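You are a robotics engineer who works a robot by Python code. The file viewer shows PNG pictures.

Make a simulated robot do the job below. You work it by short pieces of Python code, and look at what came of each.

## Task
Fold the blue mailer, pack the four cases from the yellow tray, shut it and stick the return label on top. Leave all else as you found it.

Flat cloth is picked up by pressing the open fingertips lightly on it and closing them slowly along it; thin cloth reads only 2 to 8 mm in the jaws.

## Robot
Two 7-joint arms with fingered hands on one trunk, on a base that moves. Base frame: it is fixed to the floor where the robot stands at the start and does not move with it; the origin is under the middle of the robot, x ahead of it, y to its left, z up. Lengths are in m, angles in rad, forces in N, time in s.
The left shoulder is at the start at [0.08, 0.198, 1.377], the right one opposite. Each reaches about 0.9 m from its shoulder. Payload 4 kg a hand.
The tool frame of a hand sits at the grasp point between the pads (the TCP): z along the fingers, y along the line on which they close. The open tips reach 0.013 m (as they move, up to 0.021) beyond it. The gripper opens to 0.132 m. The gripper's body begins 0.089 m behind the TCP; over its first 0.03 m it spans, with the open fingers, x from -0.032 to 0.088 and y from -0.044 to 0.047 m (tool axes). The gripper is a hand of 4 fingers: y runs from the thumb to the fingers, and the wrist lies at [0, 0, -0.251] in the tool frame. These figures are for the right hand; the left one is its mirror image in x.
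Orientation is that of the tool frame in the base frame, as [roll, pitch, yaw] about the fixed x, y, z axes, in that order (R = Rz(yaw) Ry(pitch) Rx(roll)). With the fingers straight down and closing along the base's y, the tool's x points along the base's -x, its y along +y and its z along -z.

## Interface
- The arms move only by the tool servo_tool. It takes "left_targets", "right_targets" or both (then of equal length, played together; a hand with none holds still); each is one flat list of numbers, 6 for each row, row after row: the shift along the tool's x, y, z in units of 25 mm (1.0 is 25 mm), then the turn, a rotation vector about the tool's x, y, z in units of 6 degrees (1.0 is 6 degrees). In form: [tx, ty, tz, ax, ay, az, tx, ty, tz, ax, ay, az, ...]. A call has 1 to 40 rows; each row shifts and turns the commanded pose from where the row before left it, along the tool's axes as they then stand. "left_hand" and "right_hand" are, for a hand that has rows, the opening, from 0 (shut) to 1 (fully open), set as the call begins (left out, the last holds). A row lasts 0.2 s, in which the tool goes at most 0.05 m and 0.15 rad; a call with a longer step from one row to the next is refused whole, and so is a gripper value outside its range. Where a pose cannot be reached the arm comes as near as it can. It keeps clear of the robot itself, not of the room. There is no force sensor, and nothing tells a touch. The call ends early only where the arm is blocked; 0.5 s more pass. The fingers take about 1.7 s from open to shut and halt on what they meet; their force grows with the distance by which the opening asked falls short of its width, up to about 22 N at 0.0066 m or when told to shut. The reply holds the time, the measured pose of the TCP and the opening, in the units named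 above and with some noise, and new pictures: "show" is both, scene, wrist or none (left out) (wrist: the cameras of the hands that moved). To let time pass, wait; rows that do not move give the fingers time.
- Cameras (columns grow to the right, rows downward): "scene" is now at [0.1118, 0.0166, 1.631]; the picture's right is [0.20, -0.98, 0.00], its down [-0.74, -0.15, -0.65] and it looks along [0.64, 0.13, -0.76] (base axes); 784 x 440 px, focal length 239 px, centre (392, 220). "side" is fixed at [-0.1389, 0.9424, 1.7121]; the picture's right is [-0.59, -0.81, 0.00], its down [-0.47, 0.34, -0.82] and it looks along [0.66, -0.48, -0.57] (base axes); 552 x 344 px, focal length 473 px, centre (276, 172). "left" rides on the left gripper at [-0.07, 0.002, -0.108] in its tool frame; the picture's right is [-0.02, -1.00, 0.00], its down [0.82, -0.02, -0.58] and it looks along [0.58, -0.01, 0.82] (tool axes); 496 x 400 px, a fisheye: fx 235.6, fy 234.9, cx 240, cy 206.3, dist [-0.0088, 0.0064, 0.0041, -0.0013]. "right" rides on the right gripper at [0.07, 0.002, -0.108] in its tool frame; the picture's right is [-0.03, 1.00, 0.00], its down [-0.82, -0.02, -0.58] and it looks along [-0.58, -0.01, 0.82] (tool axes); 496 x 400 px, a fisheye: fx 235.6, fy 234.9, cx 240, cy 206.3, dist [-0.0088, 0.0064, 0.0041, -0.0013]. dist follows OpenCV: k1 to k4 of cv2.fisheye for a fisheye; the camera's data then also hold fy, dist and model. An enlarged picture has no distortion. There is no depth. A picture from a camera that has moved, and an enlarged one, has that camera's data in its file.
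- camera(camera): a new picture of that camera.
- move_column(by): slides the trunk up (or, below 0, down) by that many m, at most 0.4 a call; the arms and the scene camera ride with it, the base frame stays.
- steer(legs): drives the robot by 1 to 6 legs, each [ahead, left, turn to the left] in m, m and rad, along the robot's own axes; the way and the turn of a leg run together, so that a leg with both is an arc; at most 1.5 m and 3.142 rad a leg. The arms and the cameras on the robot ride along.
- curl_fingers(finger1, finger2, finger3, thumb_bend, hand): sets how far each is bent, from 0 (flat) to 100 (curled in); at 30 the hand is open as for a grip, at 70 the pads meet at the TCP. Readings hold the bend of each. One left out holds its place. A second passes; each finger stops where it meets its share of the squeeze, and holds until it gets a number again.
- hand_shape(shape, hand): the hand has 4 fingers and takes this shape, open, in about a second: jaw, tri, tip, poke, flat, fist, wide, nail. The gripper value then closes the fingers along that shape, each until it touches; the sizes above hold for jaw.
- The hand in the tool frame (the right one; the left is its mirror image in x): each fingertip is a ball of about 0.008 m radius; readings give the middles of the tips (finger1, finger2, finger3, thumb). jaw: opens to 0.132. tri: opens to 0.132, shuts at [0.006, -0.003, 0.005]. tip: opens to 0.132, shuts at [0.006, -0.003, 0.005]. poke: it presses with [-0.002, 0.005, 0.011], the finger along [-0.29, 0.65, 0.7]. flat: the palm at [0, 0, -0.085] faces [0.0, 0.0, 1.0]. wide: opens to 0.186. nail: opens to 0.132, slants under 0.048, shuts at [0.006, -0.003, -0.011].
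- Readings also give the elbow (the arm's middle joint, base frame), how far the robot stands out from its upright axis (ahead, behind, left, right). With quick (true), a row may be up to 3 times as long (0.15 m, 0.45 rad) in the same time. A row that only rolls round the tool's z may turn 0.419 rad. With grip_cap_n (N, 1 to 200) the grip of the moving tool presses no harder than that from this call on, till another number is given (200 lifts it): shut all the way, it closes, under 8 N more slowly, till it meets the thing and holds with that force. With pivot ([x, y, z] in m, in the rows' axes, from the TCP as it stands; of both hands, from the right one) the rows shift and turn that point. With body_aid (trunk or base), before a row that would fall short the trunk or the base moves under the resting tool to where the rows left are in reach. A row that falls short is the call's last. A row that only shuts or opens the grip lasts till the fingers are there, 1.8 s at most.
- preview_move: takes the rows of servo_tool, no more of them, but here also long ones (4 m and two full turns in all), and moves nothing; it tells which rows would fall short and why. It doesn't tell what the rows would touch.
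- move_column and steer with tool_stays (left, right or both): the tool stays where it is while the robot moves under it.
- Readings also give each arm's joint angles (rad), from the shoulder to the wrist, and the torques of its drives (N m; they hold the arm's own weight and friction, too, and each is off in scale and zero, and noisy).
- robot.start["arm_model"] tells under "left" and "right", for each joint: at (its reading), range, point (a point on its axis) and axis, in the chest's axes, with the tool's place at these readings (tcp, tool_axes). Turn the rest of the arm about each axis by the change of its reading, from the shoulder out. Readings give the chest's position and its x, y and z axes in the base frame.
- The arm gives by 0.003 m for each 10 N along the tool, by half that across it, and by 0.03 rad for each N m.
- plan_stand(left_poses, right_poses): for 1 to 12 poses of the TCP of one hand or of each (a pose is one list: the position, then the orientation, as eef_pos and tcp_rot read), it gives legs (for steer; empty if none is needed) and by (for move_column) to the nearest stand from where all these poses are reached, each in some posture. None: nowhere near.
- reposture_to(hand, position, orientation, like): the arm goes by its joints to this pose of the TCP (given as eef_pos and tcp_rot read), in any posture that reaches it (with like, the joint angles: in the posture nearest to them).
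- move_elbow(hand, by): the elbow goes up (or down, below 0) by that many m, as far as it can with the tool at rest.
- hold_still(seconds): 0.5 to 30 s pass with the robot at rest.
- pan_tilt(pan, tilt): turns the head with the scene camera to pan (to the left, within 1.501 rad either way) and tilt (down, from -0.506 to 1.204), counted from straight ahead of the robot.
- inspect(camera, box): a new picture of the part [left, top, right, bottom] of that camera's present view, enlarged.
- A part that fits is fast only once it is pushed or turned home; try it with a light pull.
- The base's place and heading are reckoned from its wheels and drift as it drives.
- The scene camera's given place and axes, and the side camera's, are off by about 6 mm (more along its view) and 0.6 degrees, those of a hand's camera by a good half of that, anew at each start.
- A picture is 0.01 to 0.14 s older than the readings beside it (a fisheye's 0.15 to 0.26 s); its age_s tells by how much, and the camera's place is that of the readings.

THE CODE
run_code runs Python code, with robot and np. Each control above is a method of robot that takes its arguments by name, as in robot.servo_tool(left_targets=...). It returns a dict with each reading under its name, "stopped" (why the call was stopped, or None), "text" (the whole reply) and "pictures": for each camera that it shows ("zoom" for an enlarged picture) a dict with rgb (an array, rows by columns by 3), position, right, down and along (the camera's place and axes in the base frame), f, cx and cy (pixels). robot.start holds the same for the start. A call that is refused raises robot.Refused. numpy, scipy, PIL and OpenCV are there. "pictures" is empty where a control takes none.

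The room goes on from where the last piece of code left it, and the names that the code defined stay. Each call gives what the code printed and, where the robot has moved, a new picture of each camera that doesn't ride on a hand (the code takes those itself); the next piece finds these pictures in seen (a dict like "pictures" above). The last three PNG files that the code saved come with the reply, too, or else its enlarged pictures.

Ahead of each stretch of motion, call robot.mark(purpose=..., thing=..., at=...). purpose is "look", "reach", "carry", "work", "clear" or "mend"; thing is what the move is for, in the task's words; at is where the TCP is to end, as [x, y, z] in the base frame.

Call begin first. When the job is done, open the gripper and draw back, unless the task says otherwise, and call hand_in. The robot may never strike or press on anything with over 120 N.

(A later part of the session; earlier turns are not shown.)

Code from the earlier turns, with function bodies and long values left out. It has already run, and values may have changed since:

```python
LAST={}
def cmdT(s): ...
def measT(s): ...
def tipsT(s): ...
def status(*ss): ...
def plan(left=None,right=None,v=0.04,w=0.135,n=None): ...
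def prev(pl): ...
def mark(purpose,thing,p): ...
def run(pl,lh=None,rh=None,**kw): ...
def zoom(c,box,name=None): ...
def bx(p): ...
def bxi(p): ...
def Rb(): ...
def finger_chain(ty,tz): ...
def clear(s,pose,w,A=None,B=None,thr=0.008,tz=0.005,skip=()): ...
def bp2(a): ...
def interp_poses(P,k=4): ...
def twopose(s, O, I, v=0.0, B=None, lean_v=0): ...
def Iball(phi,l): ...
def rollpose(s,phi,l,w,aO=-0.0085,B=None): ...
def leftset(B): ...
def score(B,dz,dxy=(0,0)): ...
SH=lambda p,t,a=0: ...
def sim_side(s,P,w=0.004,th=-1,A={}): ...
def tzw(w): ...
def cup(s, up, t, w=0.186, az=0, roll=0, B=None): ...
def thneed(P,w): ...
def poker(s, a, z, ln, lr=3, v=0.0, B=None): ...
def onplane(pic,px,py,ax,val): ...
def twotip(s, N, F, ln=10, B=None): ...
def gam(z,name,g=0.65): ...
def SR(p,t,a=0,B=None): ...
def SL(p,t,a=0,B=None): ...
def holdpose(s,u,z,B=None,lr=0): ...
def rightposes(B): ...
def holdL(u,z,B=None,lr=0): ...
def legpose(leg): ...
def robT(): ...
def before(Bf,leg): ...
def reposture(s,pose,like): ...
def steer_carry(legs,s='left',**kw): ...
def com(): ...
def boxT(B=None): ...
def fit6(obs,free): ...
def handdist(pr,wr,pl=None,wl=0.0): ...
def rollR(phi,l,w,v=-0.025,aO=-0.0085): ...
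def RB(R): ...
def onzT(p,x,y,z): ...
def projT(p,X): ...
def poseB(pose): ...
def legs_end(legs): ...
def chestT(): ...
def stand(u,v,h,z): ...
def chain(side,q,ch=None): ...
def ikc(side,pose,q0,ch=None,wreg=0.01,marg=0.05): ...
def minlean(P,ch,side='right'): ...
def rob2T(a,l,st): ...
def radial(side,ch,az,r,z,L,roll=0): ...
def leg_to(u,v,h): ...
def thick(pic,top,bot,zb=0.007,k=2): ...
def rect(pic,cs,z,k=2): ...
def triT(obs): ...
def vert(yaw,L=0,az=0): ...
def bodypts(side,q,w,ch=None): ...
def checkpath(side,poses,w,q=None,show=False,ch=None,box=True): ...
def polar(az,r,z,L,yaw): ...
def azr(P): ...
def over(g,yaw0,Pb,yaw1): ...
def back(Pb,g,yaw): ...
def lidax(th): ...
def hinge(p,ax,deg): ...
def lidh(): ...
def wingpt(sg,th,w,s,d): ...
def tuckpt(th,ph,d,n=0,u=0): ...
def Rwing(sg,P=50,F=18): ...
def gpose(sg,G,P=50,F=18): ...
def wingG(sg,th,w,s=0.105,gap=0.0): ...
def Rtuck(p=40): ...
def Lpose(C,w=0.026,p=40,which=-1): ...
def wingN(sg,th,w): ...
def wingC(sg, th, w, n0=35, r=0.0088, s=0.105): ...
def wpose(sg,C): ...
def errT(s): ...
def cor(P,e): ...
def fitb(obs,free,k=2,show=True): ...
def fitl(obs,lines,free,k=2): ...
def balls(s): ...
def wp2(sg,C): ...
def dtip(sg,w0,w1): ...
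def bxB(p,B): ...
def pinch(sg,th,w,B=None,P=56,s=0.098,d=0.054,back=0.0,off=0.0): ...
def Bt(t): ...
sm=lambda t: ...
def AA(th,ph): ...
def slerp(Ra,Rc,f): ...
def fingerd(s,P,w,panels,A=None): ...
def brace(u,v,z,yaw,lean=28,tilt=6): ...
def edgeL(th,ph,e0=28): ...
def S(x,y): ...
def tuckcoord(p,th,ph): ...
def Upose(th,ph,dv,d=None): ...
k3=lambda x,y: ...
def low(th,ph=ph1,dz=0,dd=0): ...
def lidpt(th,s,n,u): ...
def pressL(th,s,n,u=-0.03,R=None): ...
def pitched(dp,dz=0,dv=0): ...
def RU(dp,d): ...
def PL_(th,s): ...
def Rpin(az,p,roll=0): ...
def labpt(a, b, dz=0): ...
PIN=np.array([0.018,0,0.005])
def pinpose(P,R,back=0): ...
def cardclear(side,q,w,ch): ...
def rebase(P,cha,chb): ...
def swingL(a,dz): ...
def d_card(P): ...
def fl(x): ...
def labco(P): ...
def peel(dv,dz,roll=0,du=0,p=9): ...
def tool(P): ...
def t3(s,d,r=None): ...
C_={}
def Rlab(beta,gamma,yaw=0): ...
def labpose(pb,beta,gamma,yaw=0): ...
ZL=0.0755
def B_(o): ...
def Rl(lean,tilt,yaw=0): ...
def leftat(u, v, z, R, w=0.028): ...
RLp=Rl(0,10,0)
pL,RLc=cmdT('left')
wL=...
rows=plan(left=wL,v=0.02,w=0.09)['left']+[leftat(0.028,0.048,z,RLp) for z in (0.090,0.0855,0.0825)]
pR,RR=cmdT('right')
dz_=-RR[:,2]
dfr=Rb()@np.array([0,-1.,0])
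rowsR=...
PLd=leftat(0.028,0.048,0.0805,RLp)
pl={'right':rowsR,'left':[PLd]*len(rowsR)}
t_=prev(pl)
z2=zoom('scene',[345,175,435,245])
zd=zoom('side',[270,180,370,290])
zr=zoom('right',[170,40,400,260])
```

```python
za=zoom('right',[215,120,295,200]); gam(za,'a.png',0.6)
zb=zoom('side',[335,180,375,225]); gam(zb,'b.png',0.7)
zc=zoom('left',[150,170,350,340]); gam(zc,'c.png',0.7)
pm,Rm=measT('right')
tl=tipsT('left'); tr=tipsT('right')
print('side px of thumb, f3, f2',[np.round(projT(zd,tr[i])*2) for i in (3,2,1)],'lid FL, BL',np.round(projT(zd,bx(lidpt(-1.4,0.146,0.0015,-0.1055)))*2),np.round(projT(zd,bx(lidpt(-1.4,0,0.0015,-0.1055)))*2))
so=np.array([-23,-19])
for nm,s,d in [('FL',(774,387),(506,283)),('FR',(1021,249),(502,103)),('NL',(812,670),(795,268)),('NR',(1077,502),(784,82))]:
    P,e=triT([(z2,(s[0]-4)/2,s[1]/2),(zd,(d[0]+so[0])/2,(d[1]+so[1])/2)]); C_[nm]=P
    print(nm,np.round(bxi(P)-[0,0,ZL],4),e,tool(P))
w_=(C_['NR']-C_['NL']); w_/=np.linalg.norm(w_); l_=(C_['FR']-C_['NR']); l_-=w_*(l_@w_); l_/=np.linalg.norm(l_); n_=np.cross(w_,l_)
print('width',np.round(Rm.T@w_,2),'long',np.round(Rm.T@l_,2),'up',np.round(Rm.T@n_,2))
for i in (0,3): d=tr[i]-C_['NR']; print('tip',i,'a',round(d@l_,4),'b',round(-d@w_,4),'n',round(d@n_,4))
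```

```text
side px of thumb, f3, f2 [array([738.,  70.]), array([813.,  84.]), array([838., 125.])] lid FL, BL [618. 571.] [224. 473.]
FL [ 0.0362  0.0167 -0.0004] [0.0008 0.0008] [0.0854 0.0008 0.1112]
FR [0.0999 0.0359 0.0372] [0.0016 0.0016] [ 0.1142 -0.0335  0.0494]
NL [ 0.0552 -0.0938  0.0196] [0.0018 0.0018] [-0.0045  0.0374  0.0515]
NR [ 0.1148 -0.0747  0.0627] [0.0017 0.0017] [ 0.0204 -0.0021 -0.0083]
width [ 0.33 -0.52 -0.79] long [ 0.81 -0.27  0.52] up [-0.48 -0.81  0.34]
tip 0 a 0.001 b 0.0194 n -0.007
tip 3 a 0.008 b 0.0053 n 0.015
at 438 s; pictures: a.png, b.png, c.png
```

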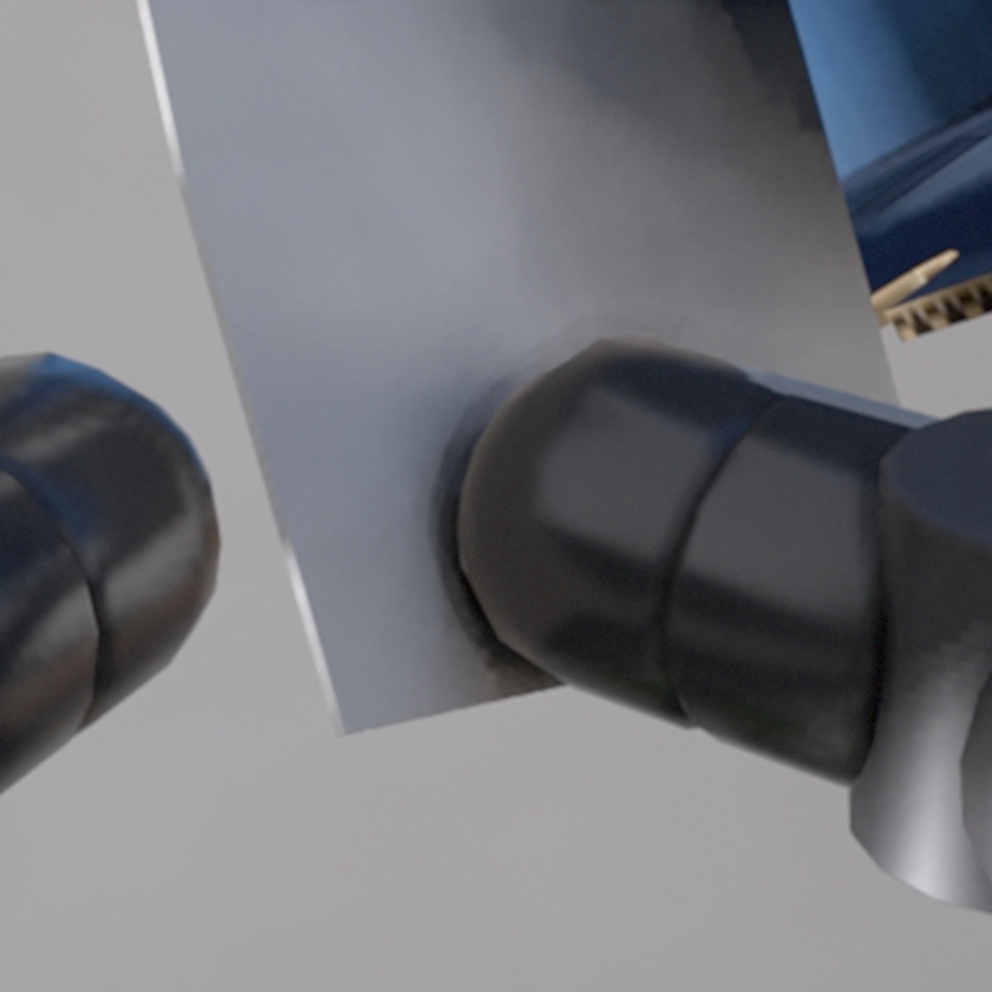

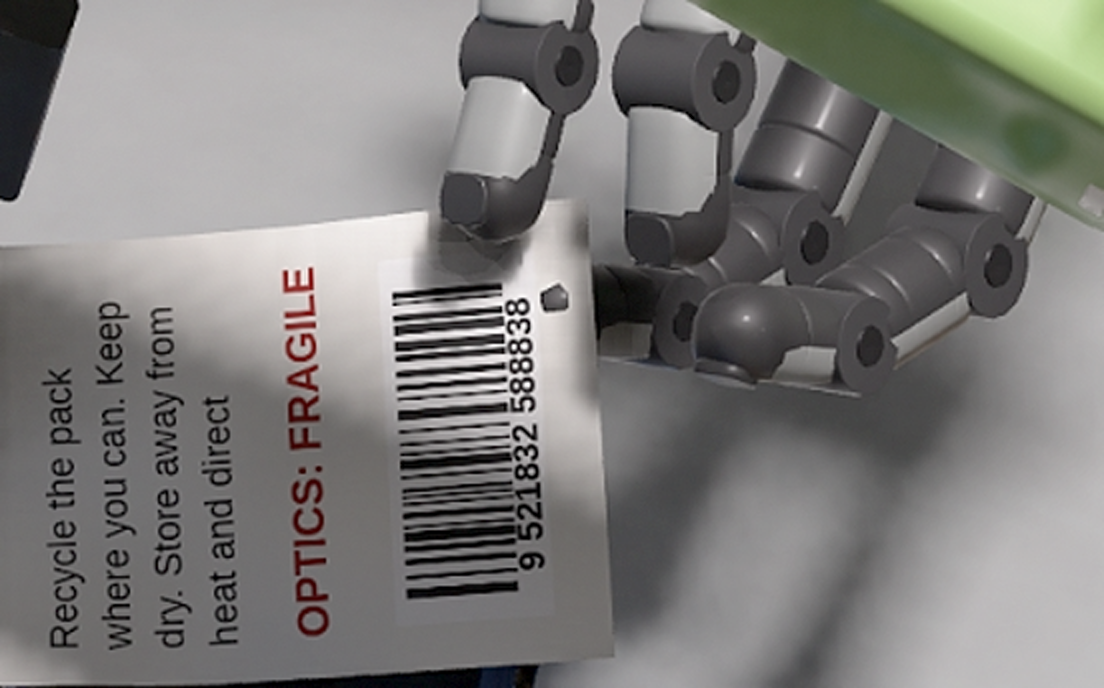

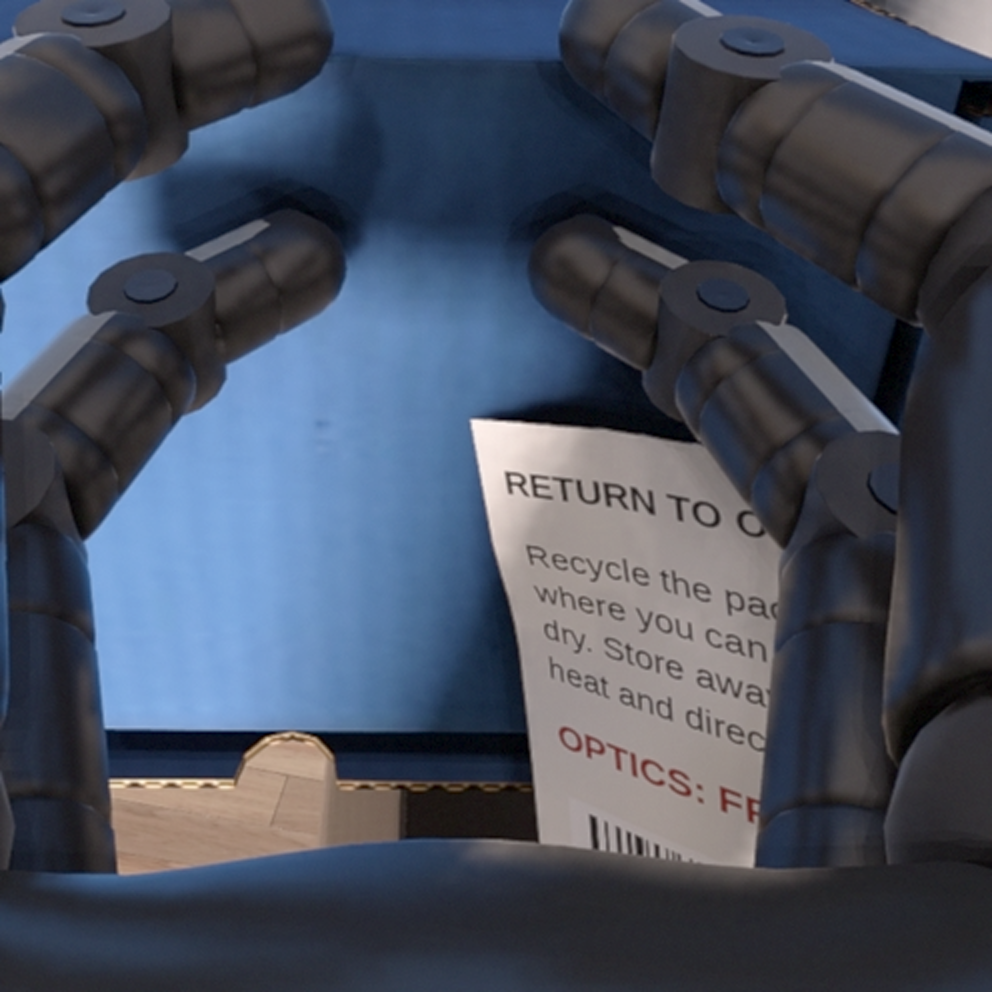

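```python
for y_ in (0.022,0.031,0.05,0.074):
    ch_=finger_chain(y_,0.005); d_=np.array(ch_[-1])-np.array(ch_[-2]); print(y_,round(np.degrees(np.arctan2(-d_[0],d_[1])),1))
pR,RR=cmdT('right'); pL,RLc=cmdT('left')
RLp=Rl(0,14,0)
PLup=leftat(0.015,0.068,ZL+0.062,RLp)
rowsL=[leftat(0.028,0.048,0.087,RLc),leftat(0.027,0.05,0.098,RLc),leftat(0.023,0.056,0.114,slerp(RLc,RLp,0.4)),leftat(0.018,0.064,0.13,slerp(RLc,RLp,0.8)),PLup,PLup]
mark('mend','return label',pR)
r=run({'left':rowsL,'right':[(pR,RR)]*6},rh=0.0,grip_cap_n=10); status('right')
zr=zoom('right',[170,20,400,240]); gam(zr,'c.png',0.8)
z2=zoom('scene',[345,175,435,245]); gam(z2,'a.png',0.8)
zd=zoom('side',[290,170,390,280]); gam(zd,'b.png',0.7)
```

```text
0.022 44.7
0.031 41.9
0.05 29.3
0.074 -1.3
t 440.2 stopped None
right p [ 0.0413 -0.1562  0.1473] err mm [-0.2  0.  -0.7] rot err deg [-0.   0.2 -0.1] w 0.0 jaw [70.0, 71.0, 71.0, 71.0]
  q [-0.059, -0.298, 1.48, 0.546, 1.693, -1.606, 2.7] tq [-0.48, 11.4, 12.24, 8.44, 0.95, 0.65, -0.05]
  tips [[0.0424, -0.1422, 0.1326], [0.0336, -0.174, 0.1482], [0.0315, -0.169, 0.1579], [0.0405, -0.1378, 0.1433]]
at 440 s; pictures: scene, side, c.png, a.png, b.png
```

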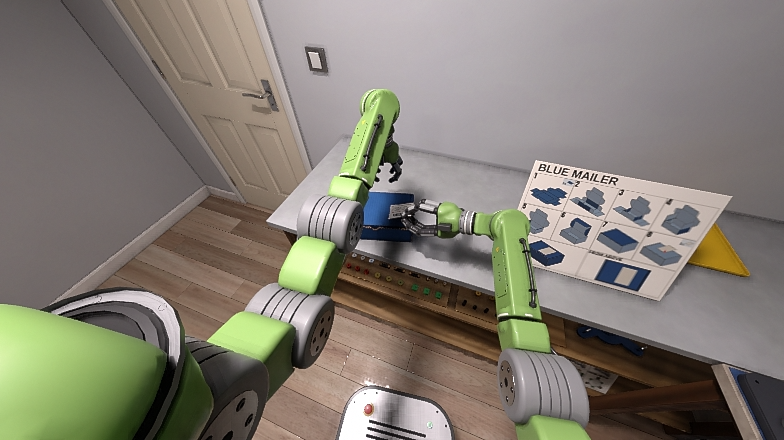

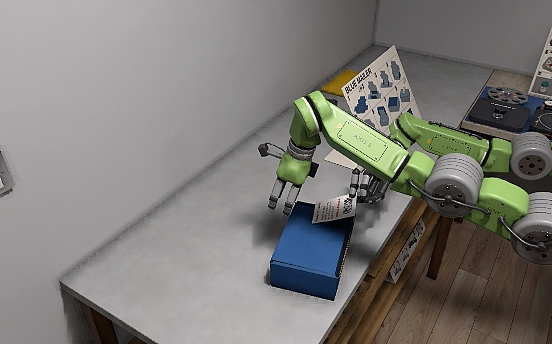

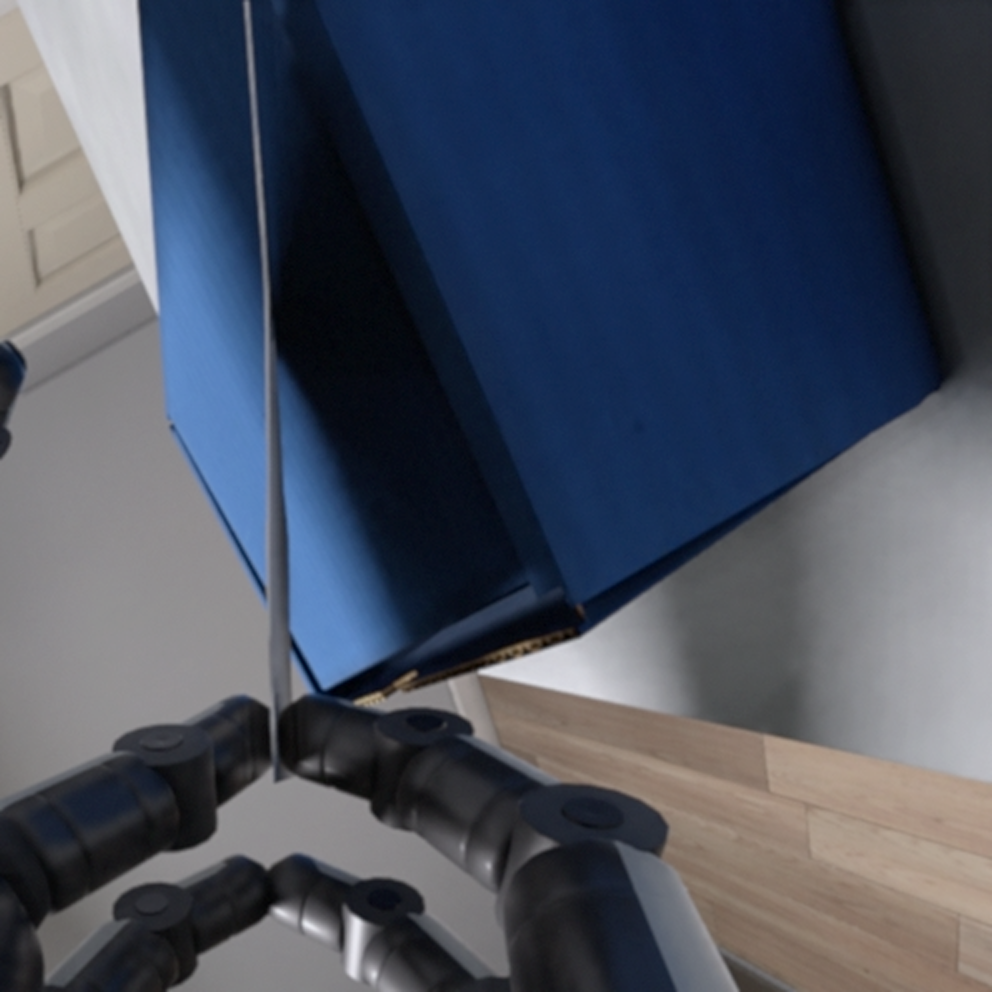

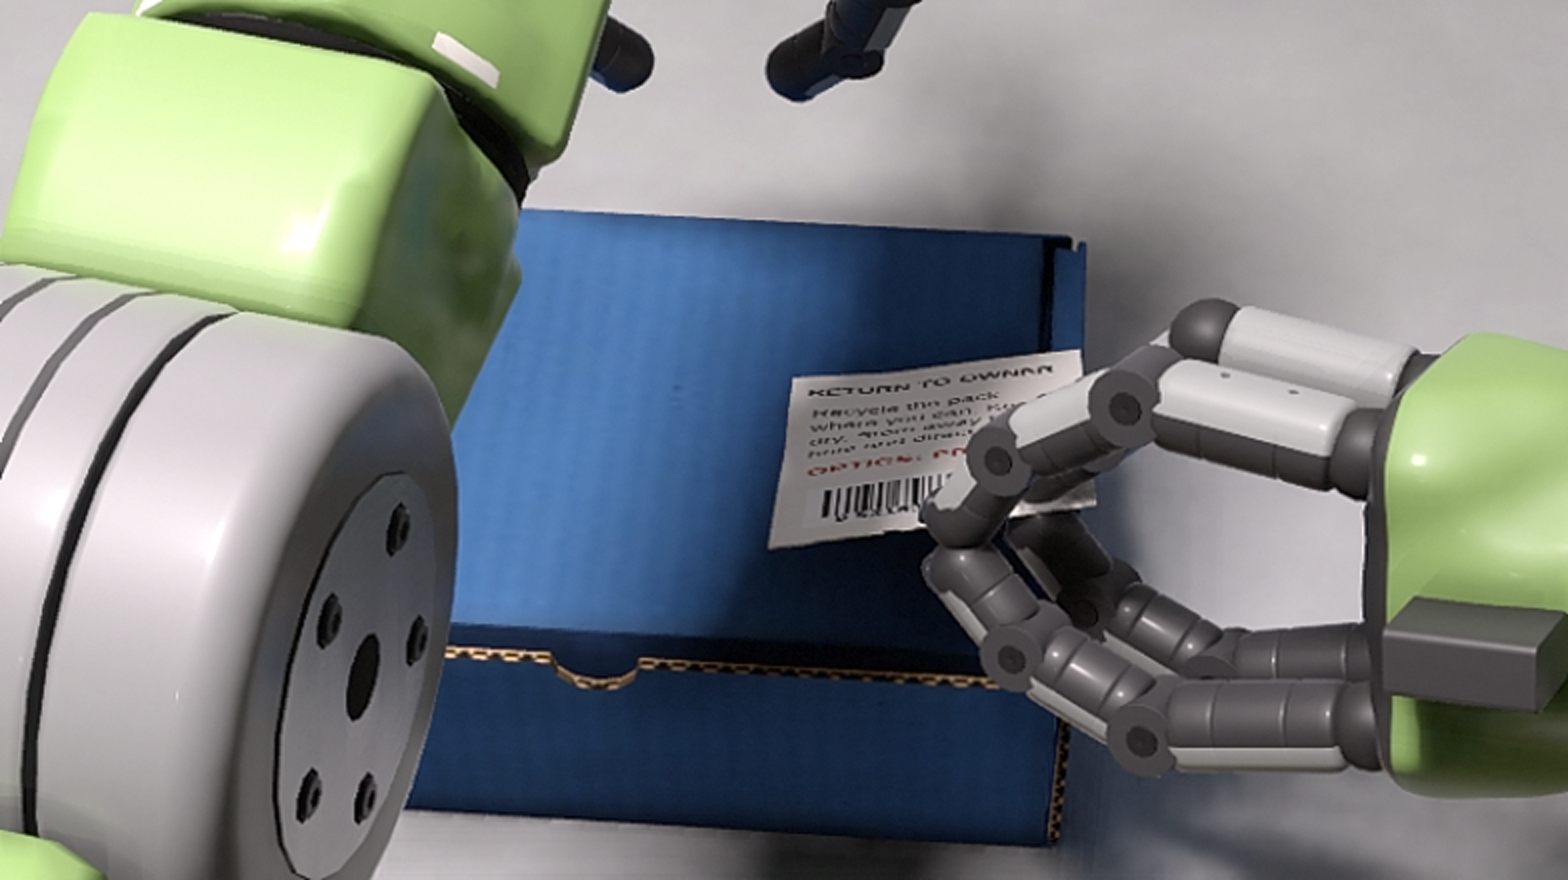

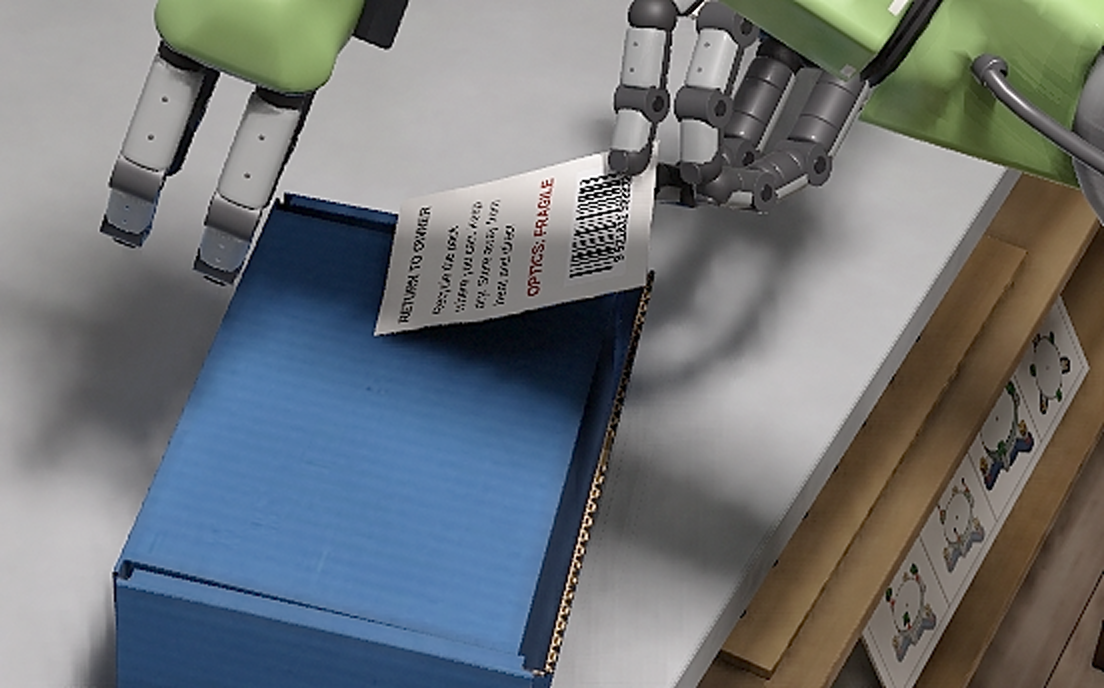

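```python
pm,Rm=measT('right'); tr=tipsT('right')
print('side px of thumb, f3, f2',[np.round(projT(zd,tr[i])*2) for i in (3,2,1)],'lid FL, BL',np.round(projT(zd,bx(lidpt(-1.4,0.146,0.0015,-0.1055)))*2),np.round(projT(zd,bx(lidpt(-1.4,0,0.0015,-0.1055)))*2))
so=np.array([-18,-17])
for nm,s,d in [('FL',(793,378),(374,335)),('FR',(1079,350),(403,198)),('NL',(768,548),(645,285)),('NR',(1097,507),(660,141))]:
    P,e=triT([(z2,(s[0]-4)/2,s[1]/2),(zd,(d[0]+so[0])/2,(d[1]+so[1])/2)]); C_[nm]=P
    print(nm,np.round(bxi(P)-[0,0,ZL],4),e,tool(P))
w_=(C_['NR']-C_['NL']); w_/=np.linalg.norm(w_); l_=(C_['FR']-C_['NR']+C_['FL']-C_['NL']); l_/=np.linalg.norm(l_)
wt,lt=Rm.T@w_,Rm.T@l_; print(np.round(wt,3),np.round(lt,3),np.degrees(np.arctan2(wt[0],-wt[2])),np.degrees(np.arctan2(lt[2],lt[0])))
d=0.5*(tr[0]+tr[3])-C_['NR']; print('a',d@l_,'b',-d@w_)
```

```text
side px of thumb, f3, f2 [array([621., 150.]), array([689., 159.]), array([700., 180.])] lid FL, BL [493. 634.] [ 99. 536.]
FL [ 0.041   0.0188 -0.0003] [0.0006 0.0006] [ 0.087  -0.0011  0.1067]
FR [0.1165 0.0259 0.0096] [0.0014 0.0014] [ 0.1216 -0.0041  0.0386]
NL [ 0.0437 -0.0847  0.0496] [0.0008 0.0008] [-0.0155  0.0041  0.0551]
NR [ 0.1189 -0.0762  0.0614] [0.0012 0.0012] [ 0.0194 -0.0012 -0.013 ]
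[ 0.455 -0.069 -0.888] [ 0.892 -0.035  0.45 ] 27.118761109327966 26.756102620959478
a 0.006623723087522769 b 0.0158668919612979
at 440 s; pictures: none, as the robot has not moved
```

```python
ga=np.radians(27.0)
eL=np.array([np.cos(ga),0,np.sin(ga)]); eW=np.array([np.sin(ga),0,-np.cos(ga)]); eN=np.cross(eW,eL); ML=np.stack([eW,eL,eN],1)
pR,RR=cmdT('right'); pb=bxi(pR+RR@PIN); print(pb)
PH=labpose([0.0425,-0.029,ZL+0.079],15,1,1.5)
def via(pb_,f): R=slerp(RR,PH[1],f); return (bx(pb_)-R@PIN,R)
wR=[via([pb[0]-0.003,pb[1]+0.004,ZL+0.076],0.5),via([pb[0]-0.015,pb[1]+0.013,ZL+0.086],0.85),via([0.06,-0.038,ZL+0.086],1.0),PH]
pl=plan(right=wR,v=0.013,w=0.06); t_=prev(pl); print(len(pl['right']),t_[:30]); assert t_.startswith('every')
print([handdist(P,0.0,None,0.028)[0] for P in pl['right']])
mark('mend','return label',PH[0])
r=run(pl); status('right')
z2=zoom('scene',[345,170,435,240]); gam(z2,'a.png',0.9)
zd=zoom('side',[275,170,375,280]); gam(zd,'b.png',0.7)
zr=zoom('right',[225,0,345,130]); gam(zr,'c.png',0.8)
```

```text
[ 0.1026 -0.072   0.1317]
9 every row is in reach
right fi
[116, 113, 108, 99, 90, 81, 73, 68, 65]
t 443.1 stopped None
right p [-0.0269 -0.1304  0.1671] err mm [ 0.5  1.2 -0.1] rot err deg [0.1 0.1 0. ] w 0.0 jaw [70.0, 71.0, 71.0, 71.0]
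  q [-0.19, -0.162, 1.3, 0.557, 1.719, -1.295, 2.365] tq [-0.37, 13.28, 12.41, 8.55, 0.9, 0.52, -0.03]
  tips [[-0.0272, -0.1137, 0.1554], [-0.0353, -0.1479, 0.1656], [-0.0357, -0.1449, 0.1763], [-0.0273, -0.1115, 0.167]]
at 443 s; pictures: scene, side, a.png, b.png, c.png
```

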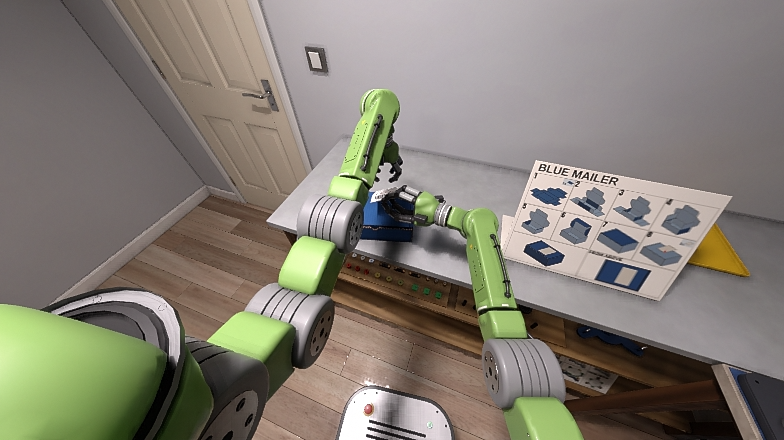

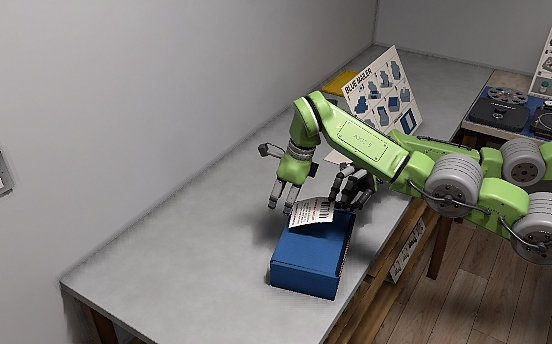

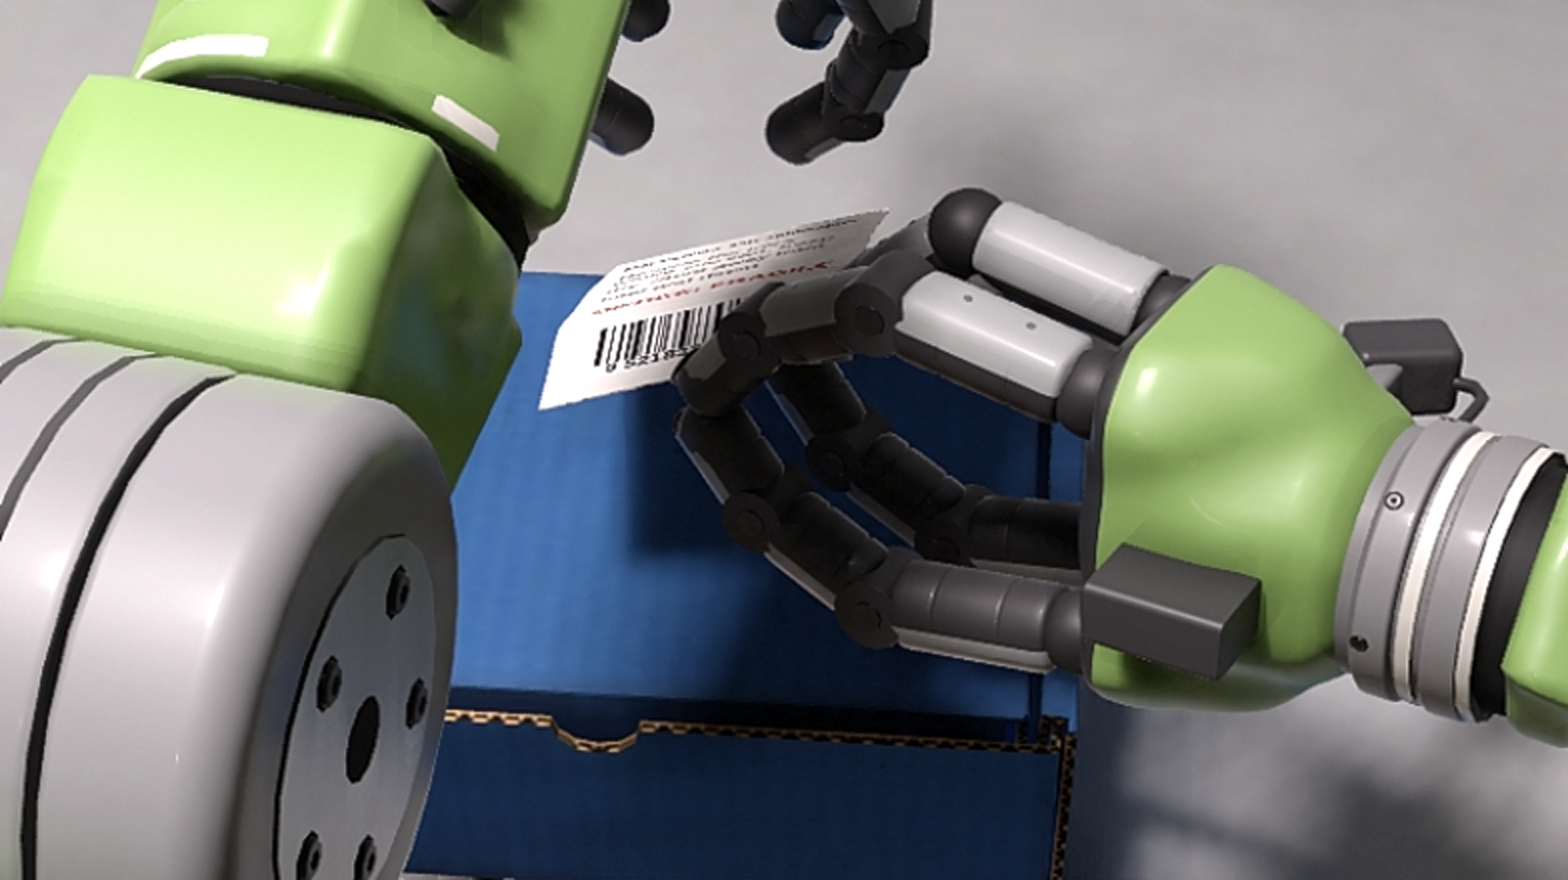

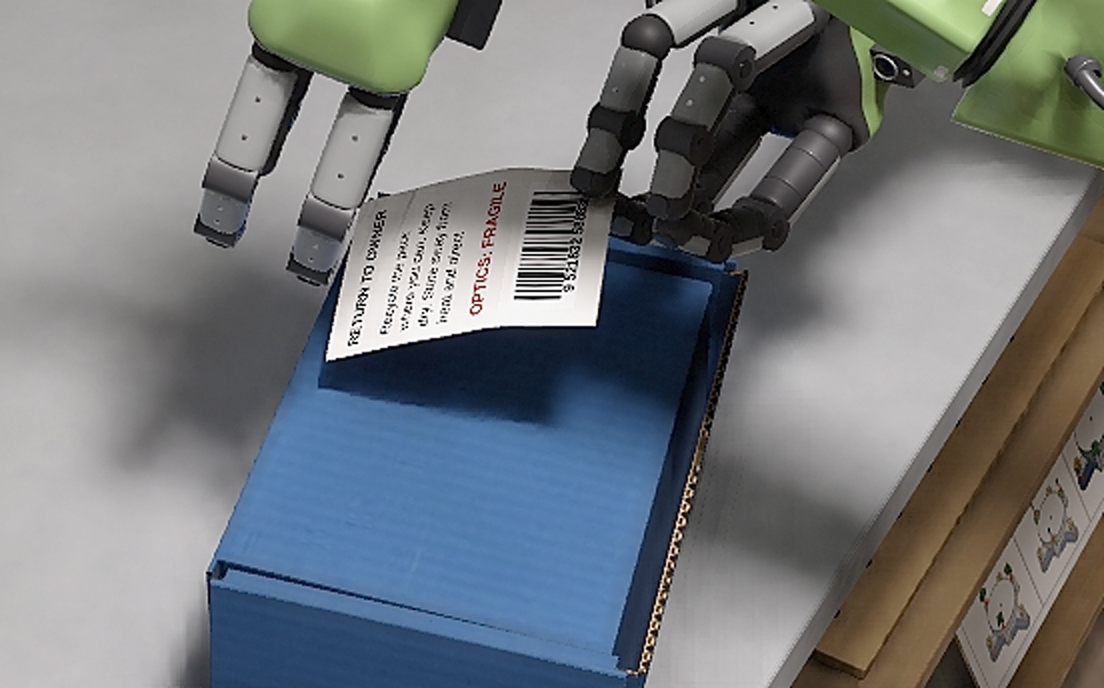

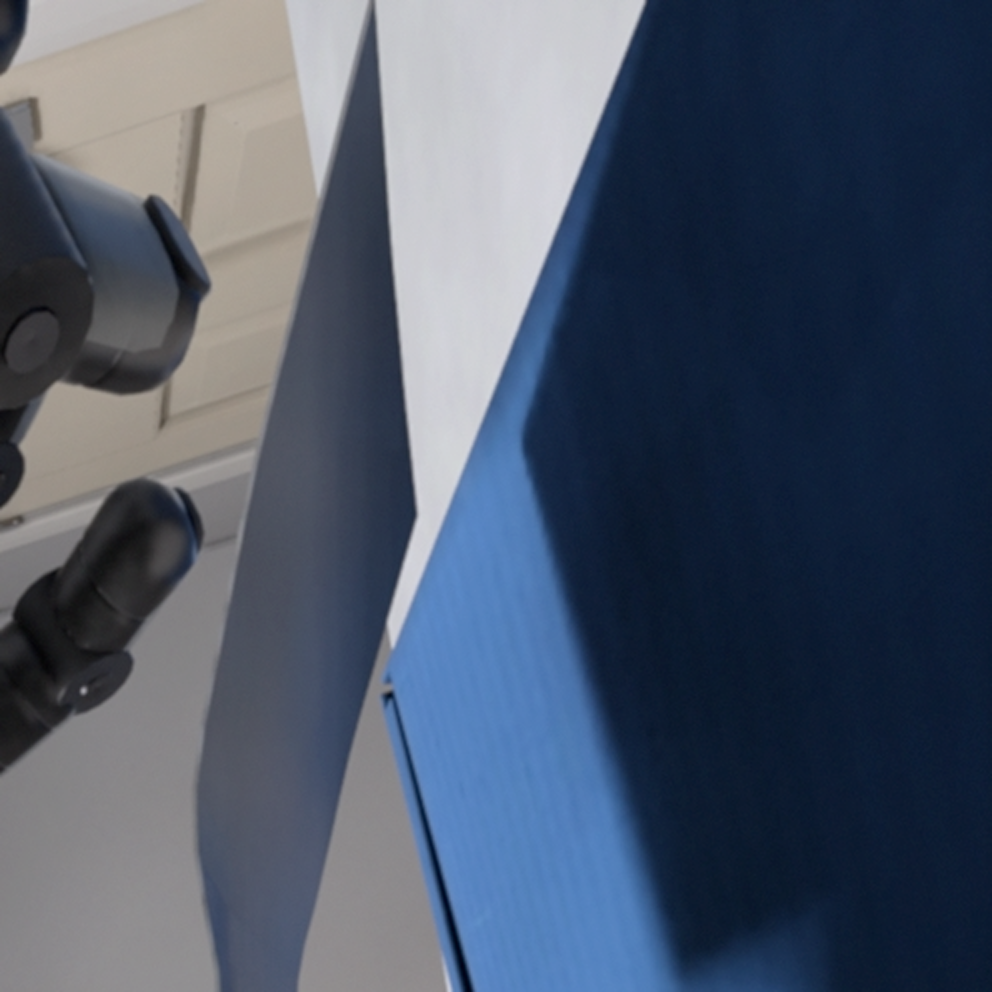

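```python
print('lid FL, BL',np.round(projT(zd,bx(lidpt(-1.4,0.146,0.0015,-0.1055)))*2),np.round(projT(zd,bx(lidpt(-1.4,0,0.0015,-0.1055)))*2),[np.round(projT(zd,tipsT('right')[i])*2) for i in (3,2)])
so=np.array([-20,-19])
for nm,s,d in [('FL',(605,272),(327,362)),('FR',(889,209),(358,205)),('NL',(538,409),(597,326))]:
    P,e=triT([(z2,(s[0]-4)/2,s[1]/2),(zd,(d[0]+so[0])/2,(d[1]+so[1])/2)]); C_[nm]=P
    print(nm,np.round(bxi(P)-[0,0,ZL],4),e)
print('FL scene+right',B_([(z2,(605-4)/2,272/2),(zr,417/2,517/2)]))
```

```text
lid FL, BL [587. 634.] [193. 536.] [array([580., 170.]), array([652., 192.])]
FL [-0.013   0.0614  0.0191] [0.0019 0.0019]
FR [0.0629 0.0719 0.0366] [0.0012 0.0012]
NL [-0.0147 -0.0406  0.0669] [0.0005 0.0005]
FL scene+right (array([-0.0137,  0.0591,  0.0177]), array([0.0008, 0.0008]))
at 443 s; pictures: none, as the robot has not moved
```

```python
Y=1.0
rowsR=[labpose([0.0425,-0.0295,ZL+0.074],15,1,1.5),labpose([0.0425,-0.0295,ZL+0.066],15,1,Y),labpose([0.0425,-0.031,ZL+0.059],17,2,Y),labpose([0.0425,-0.034,ZL+0.052],20,3.5,Y),labpose([0.0425,-0.037,ZL+0.045],24,5.5,Y),labpose([0.0425,-0.039,ZL+0.039],27.5,7,Y),labpose([0.0425,-0.040,ZL+0.035],30,8,Y)]
print(clear('right',rowsR[-1],0.0,thr=0.015),clear('right',rowsR[-1],0.011,thr=0.015))
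pL,RLc=cmdT('left'); PLn=leftat(0.022,0.05,ZL+0.04,RLp)
rowsL=[(pL+(PLn[0]-pL)*f,RLp) for f in (0,0.05,0.2,0.45,0.7,0.9,1)]
pl={'right':rowsR,'left':rowsL}; t_=prev(pl); print(t_[:30],[handdist(a,0,b,0.028)[0] for a,b in zip(rowsR,rowsL)]); assert t_.startswith('every')
mark('carry','return label',rowsR[-1][0])
r=run(pl); status(); print(np.round([bxi(t) for t in tipsT('right')],4))
z2=zoom('scene',[345,175,435,245]); gam(z2,'a.png',0.9)
zd=zoom('side',[275,180,375,290]); gam(zd,'b.png',0.7)
zl=zoom('left',[140,130,340,330]); gam(zl,'c.png',0.8)
```

```text
{'front': ('cam+f1', 11), 'lid': ('cam+f1', 11), 'tuck': ('cam+f1', 13), 's2R': ('cam+f0', 14)} {'front': ('cam+f1', 7), 'lid': ('cam+f1', 6), 'tuck': ('cam+f1', 9), 's2R': ('cam+f0', 12)}
every row is in reach
left fin [67, 68, 67, 64, 62, 58, 56]
t 445.0 stopped None
left p [-0.0738 -0.0285  0.1319] err mm [-0.6 -1.7 -0.8] rot err deg [-0.   0.3 -0. ] w 0.0286 wide [62.0, 62.0, 61.0, 61.0]
  q [-0.087, 0.628, 0.918, 0.401, 0.667, -2.11, 2.491] tq [0.37, 10.94, 11.74, 6.6, 0.08, 0.04, -0.1]
  tips [[-0.0991, -0.0156, 0.1315], [-0.0914, -0.0496, 0.1221], [-0.0472, -0.0387, 0.1225], [-0.0579, -0.0036, 0.1312]]
right p [-0.0261 -0.142   0.1277] err mm [ 0.2 -1.3  0.7] rot err deg [ 0.1  0.1 -0.2] w 0.0 jaw [70.0, 71.0, 71.0, 71.0]
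  q [-0.22, -0.18, 1.403, 0.468, 1.494, -1.346, 2.676] tq [-0.7, 12.09, 12.39, 8.31, 0.78, 0.57, 0.0]
  tips [[-0.0234, -0.1282, 0.1129], [-0.035, -0.1593, 0.1284], [-0.0372, -0.1541, 0.1379], [-0.0255, -0.1236, 0.1235]]
[[ 0.0438 -0.0446  0.1049]
 [ 0.0246 -0.0716  0.1204]
 [ 0.0238 -0.0659  0.1299]
 [ 0.0431 -0.0396  0.1155]]
at 445 s; pictures: scene, side, a.png, b.png, c.png
```

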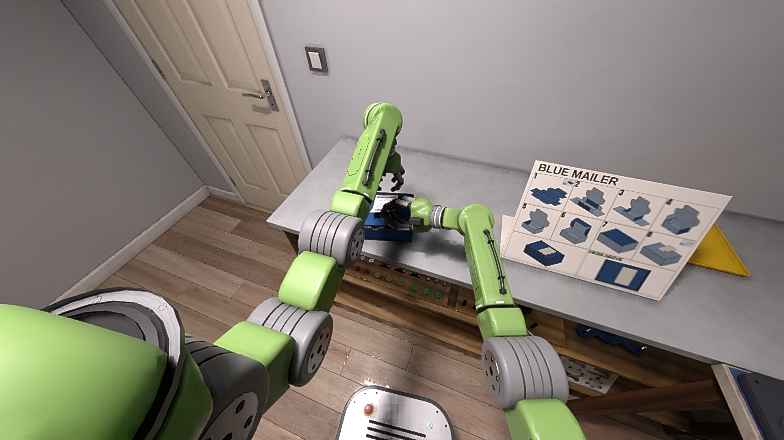

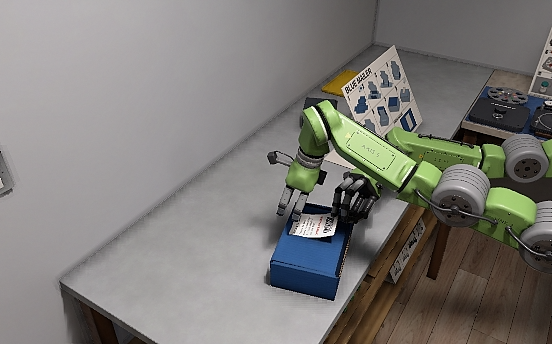

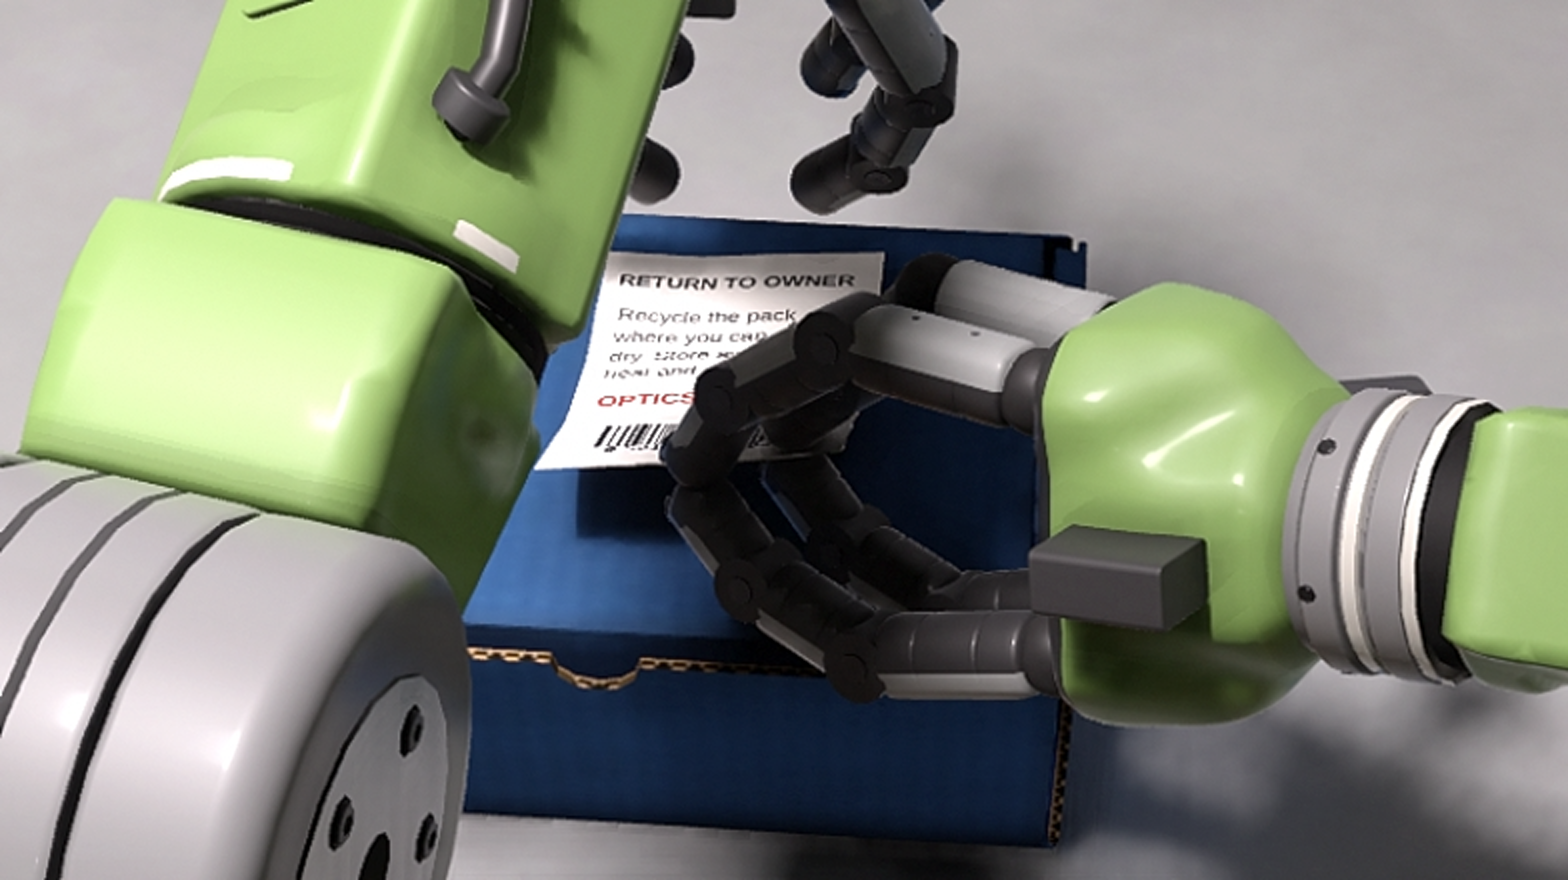

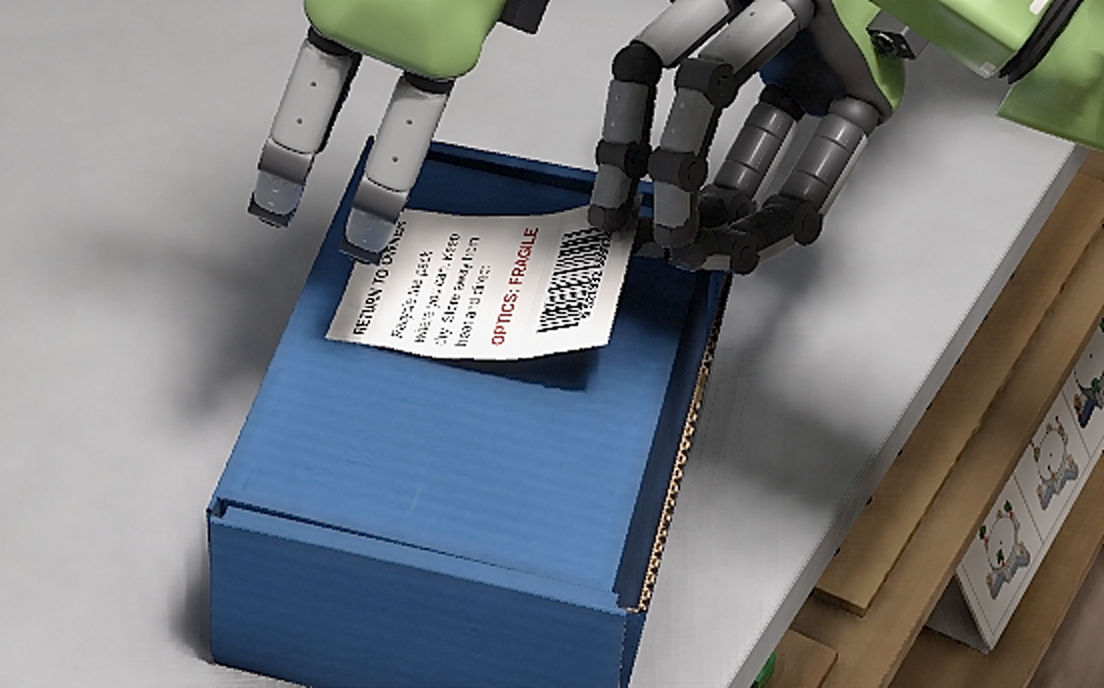

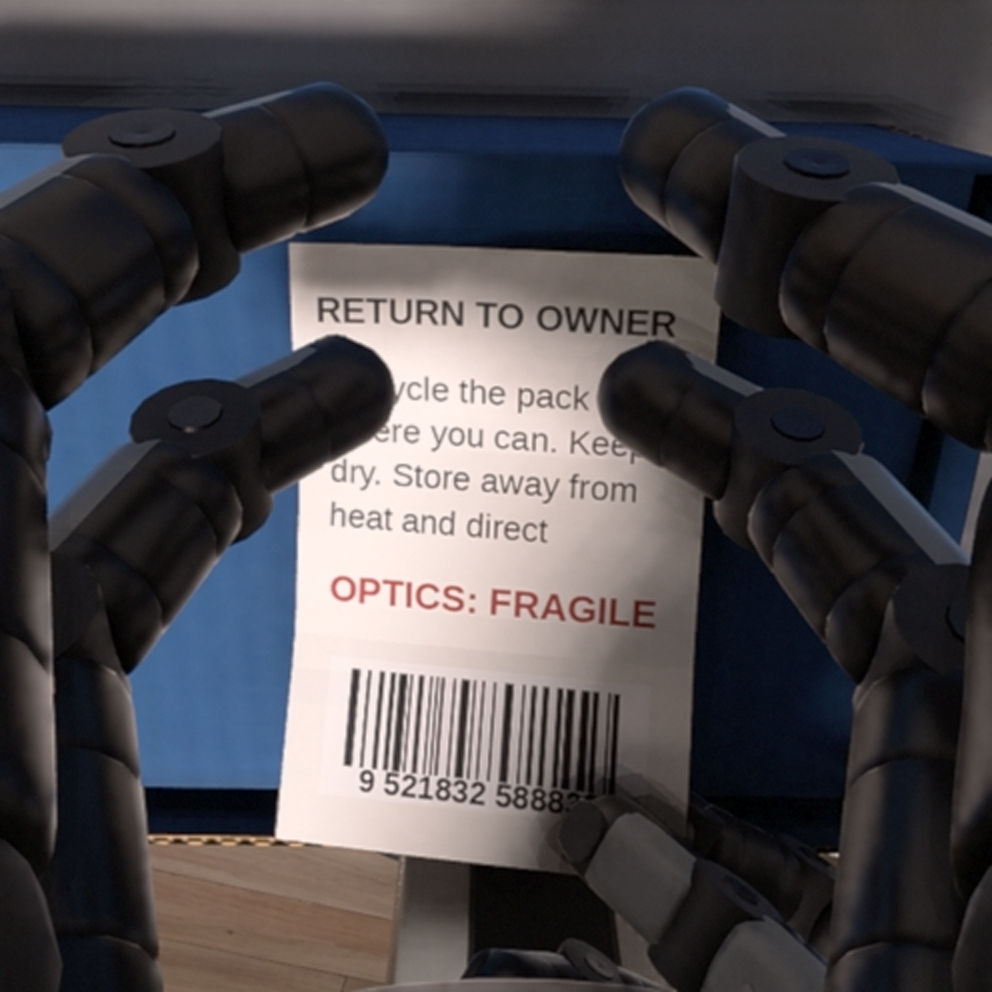

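```python
print('FR',np.round(onplane(z2,(885-4)/2,252/2,2,0.080),4),'left edge',np.round(onplane(z2,(603-4)/2,270/2,2,0.0775),4))
rows=[leftat(0.023,v,z,RLp) for v,z in ((0.047,0.108),(0.043,0.098),(0.0415,0.090),(0.041,0.085),(0.041,0.081),(0.041,0.0775),(0.041,0.0745),(0.041,0.0745))]
pl={'left':rows}; t_=prev(pl); print(t_[:30],[handdist(cmdT('right'),0.011,P,0.028)[0] for P in rows]); assert t_.startswith('every')
mark('work','return label',rows[-1][0])
r=run(pl); status(); print(np.round([bxi(t) for t in tipsT('left')],4))
z2=zoom('scene',[345,175,435,245]); gam(z2,'a.png',0.9)
zd=zoom('side',[275,180,375,290]); gam(zd,'b.png',0.7)
zr=zoom('right',[150,0,350,200]); gam(zr,'c.png',0.8)
```

```text
FR [0.0625 0.0632 0.08  ] left edge [-0.0142  0.053   0.0775]
every row is in reach
left fin [48, 42, 38, 36, 34, 32, 31, 31]
t 447.1 stopped None
left p [-0.0708 -0.0377  0.1023] err mm [-1.  -2.4 10.6] rot err deg [0.1 0.2 0.1] w 0.0289 wide [62.0, 62.0, 62.0, 61.0]
  q [-0.091, 0.543, 0.925, 0.442, 0.635, -2.051, 2.464] tq [0.23, 3.89, 2.97, -0.02, 0.02, -0.45, -0.11]
  tips [[-0.0962, -0.0247, 0.1019], [-0.0884, -0.0587, 0.0924], [-0.0461, -0.0476, 0.0935], [-0.055, -0.0127, 0.1017]]
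right p [-0.0257 -0.1421  0.1279] err mm [ 0.6 -1.3  0.9] rot err deg [ 0.3  0.  -0. ] w 0.0 jaw [70.0, 71.0, 71.0, 71.0]
  q [-0.218, -0.169, 1.396, 0.463, 1.496, -1.346, 2.674] tq [-0.72, 13.51, 12.86, 8.72, 1.04, 0.53, -0.06]
  tips [[-0.023, -0.1282, 0.1132], [-0.0345, -0.1594, 0.1285], [-0.0369, -0.1545, 0.1382], [-0.0256, -0.1226, 0.1225]]
[[ 0.0003  0.0743  0.0939]
 [-0.001   0.0394  0.0844]
 [ 0.0427  0.0392  0.0855]
 [ 0.0432  0.0752  0.0937]]
at 447 s; pictures: scene, side, a.png, b.png, c.png
```

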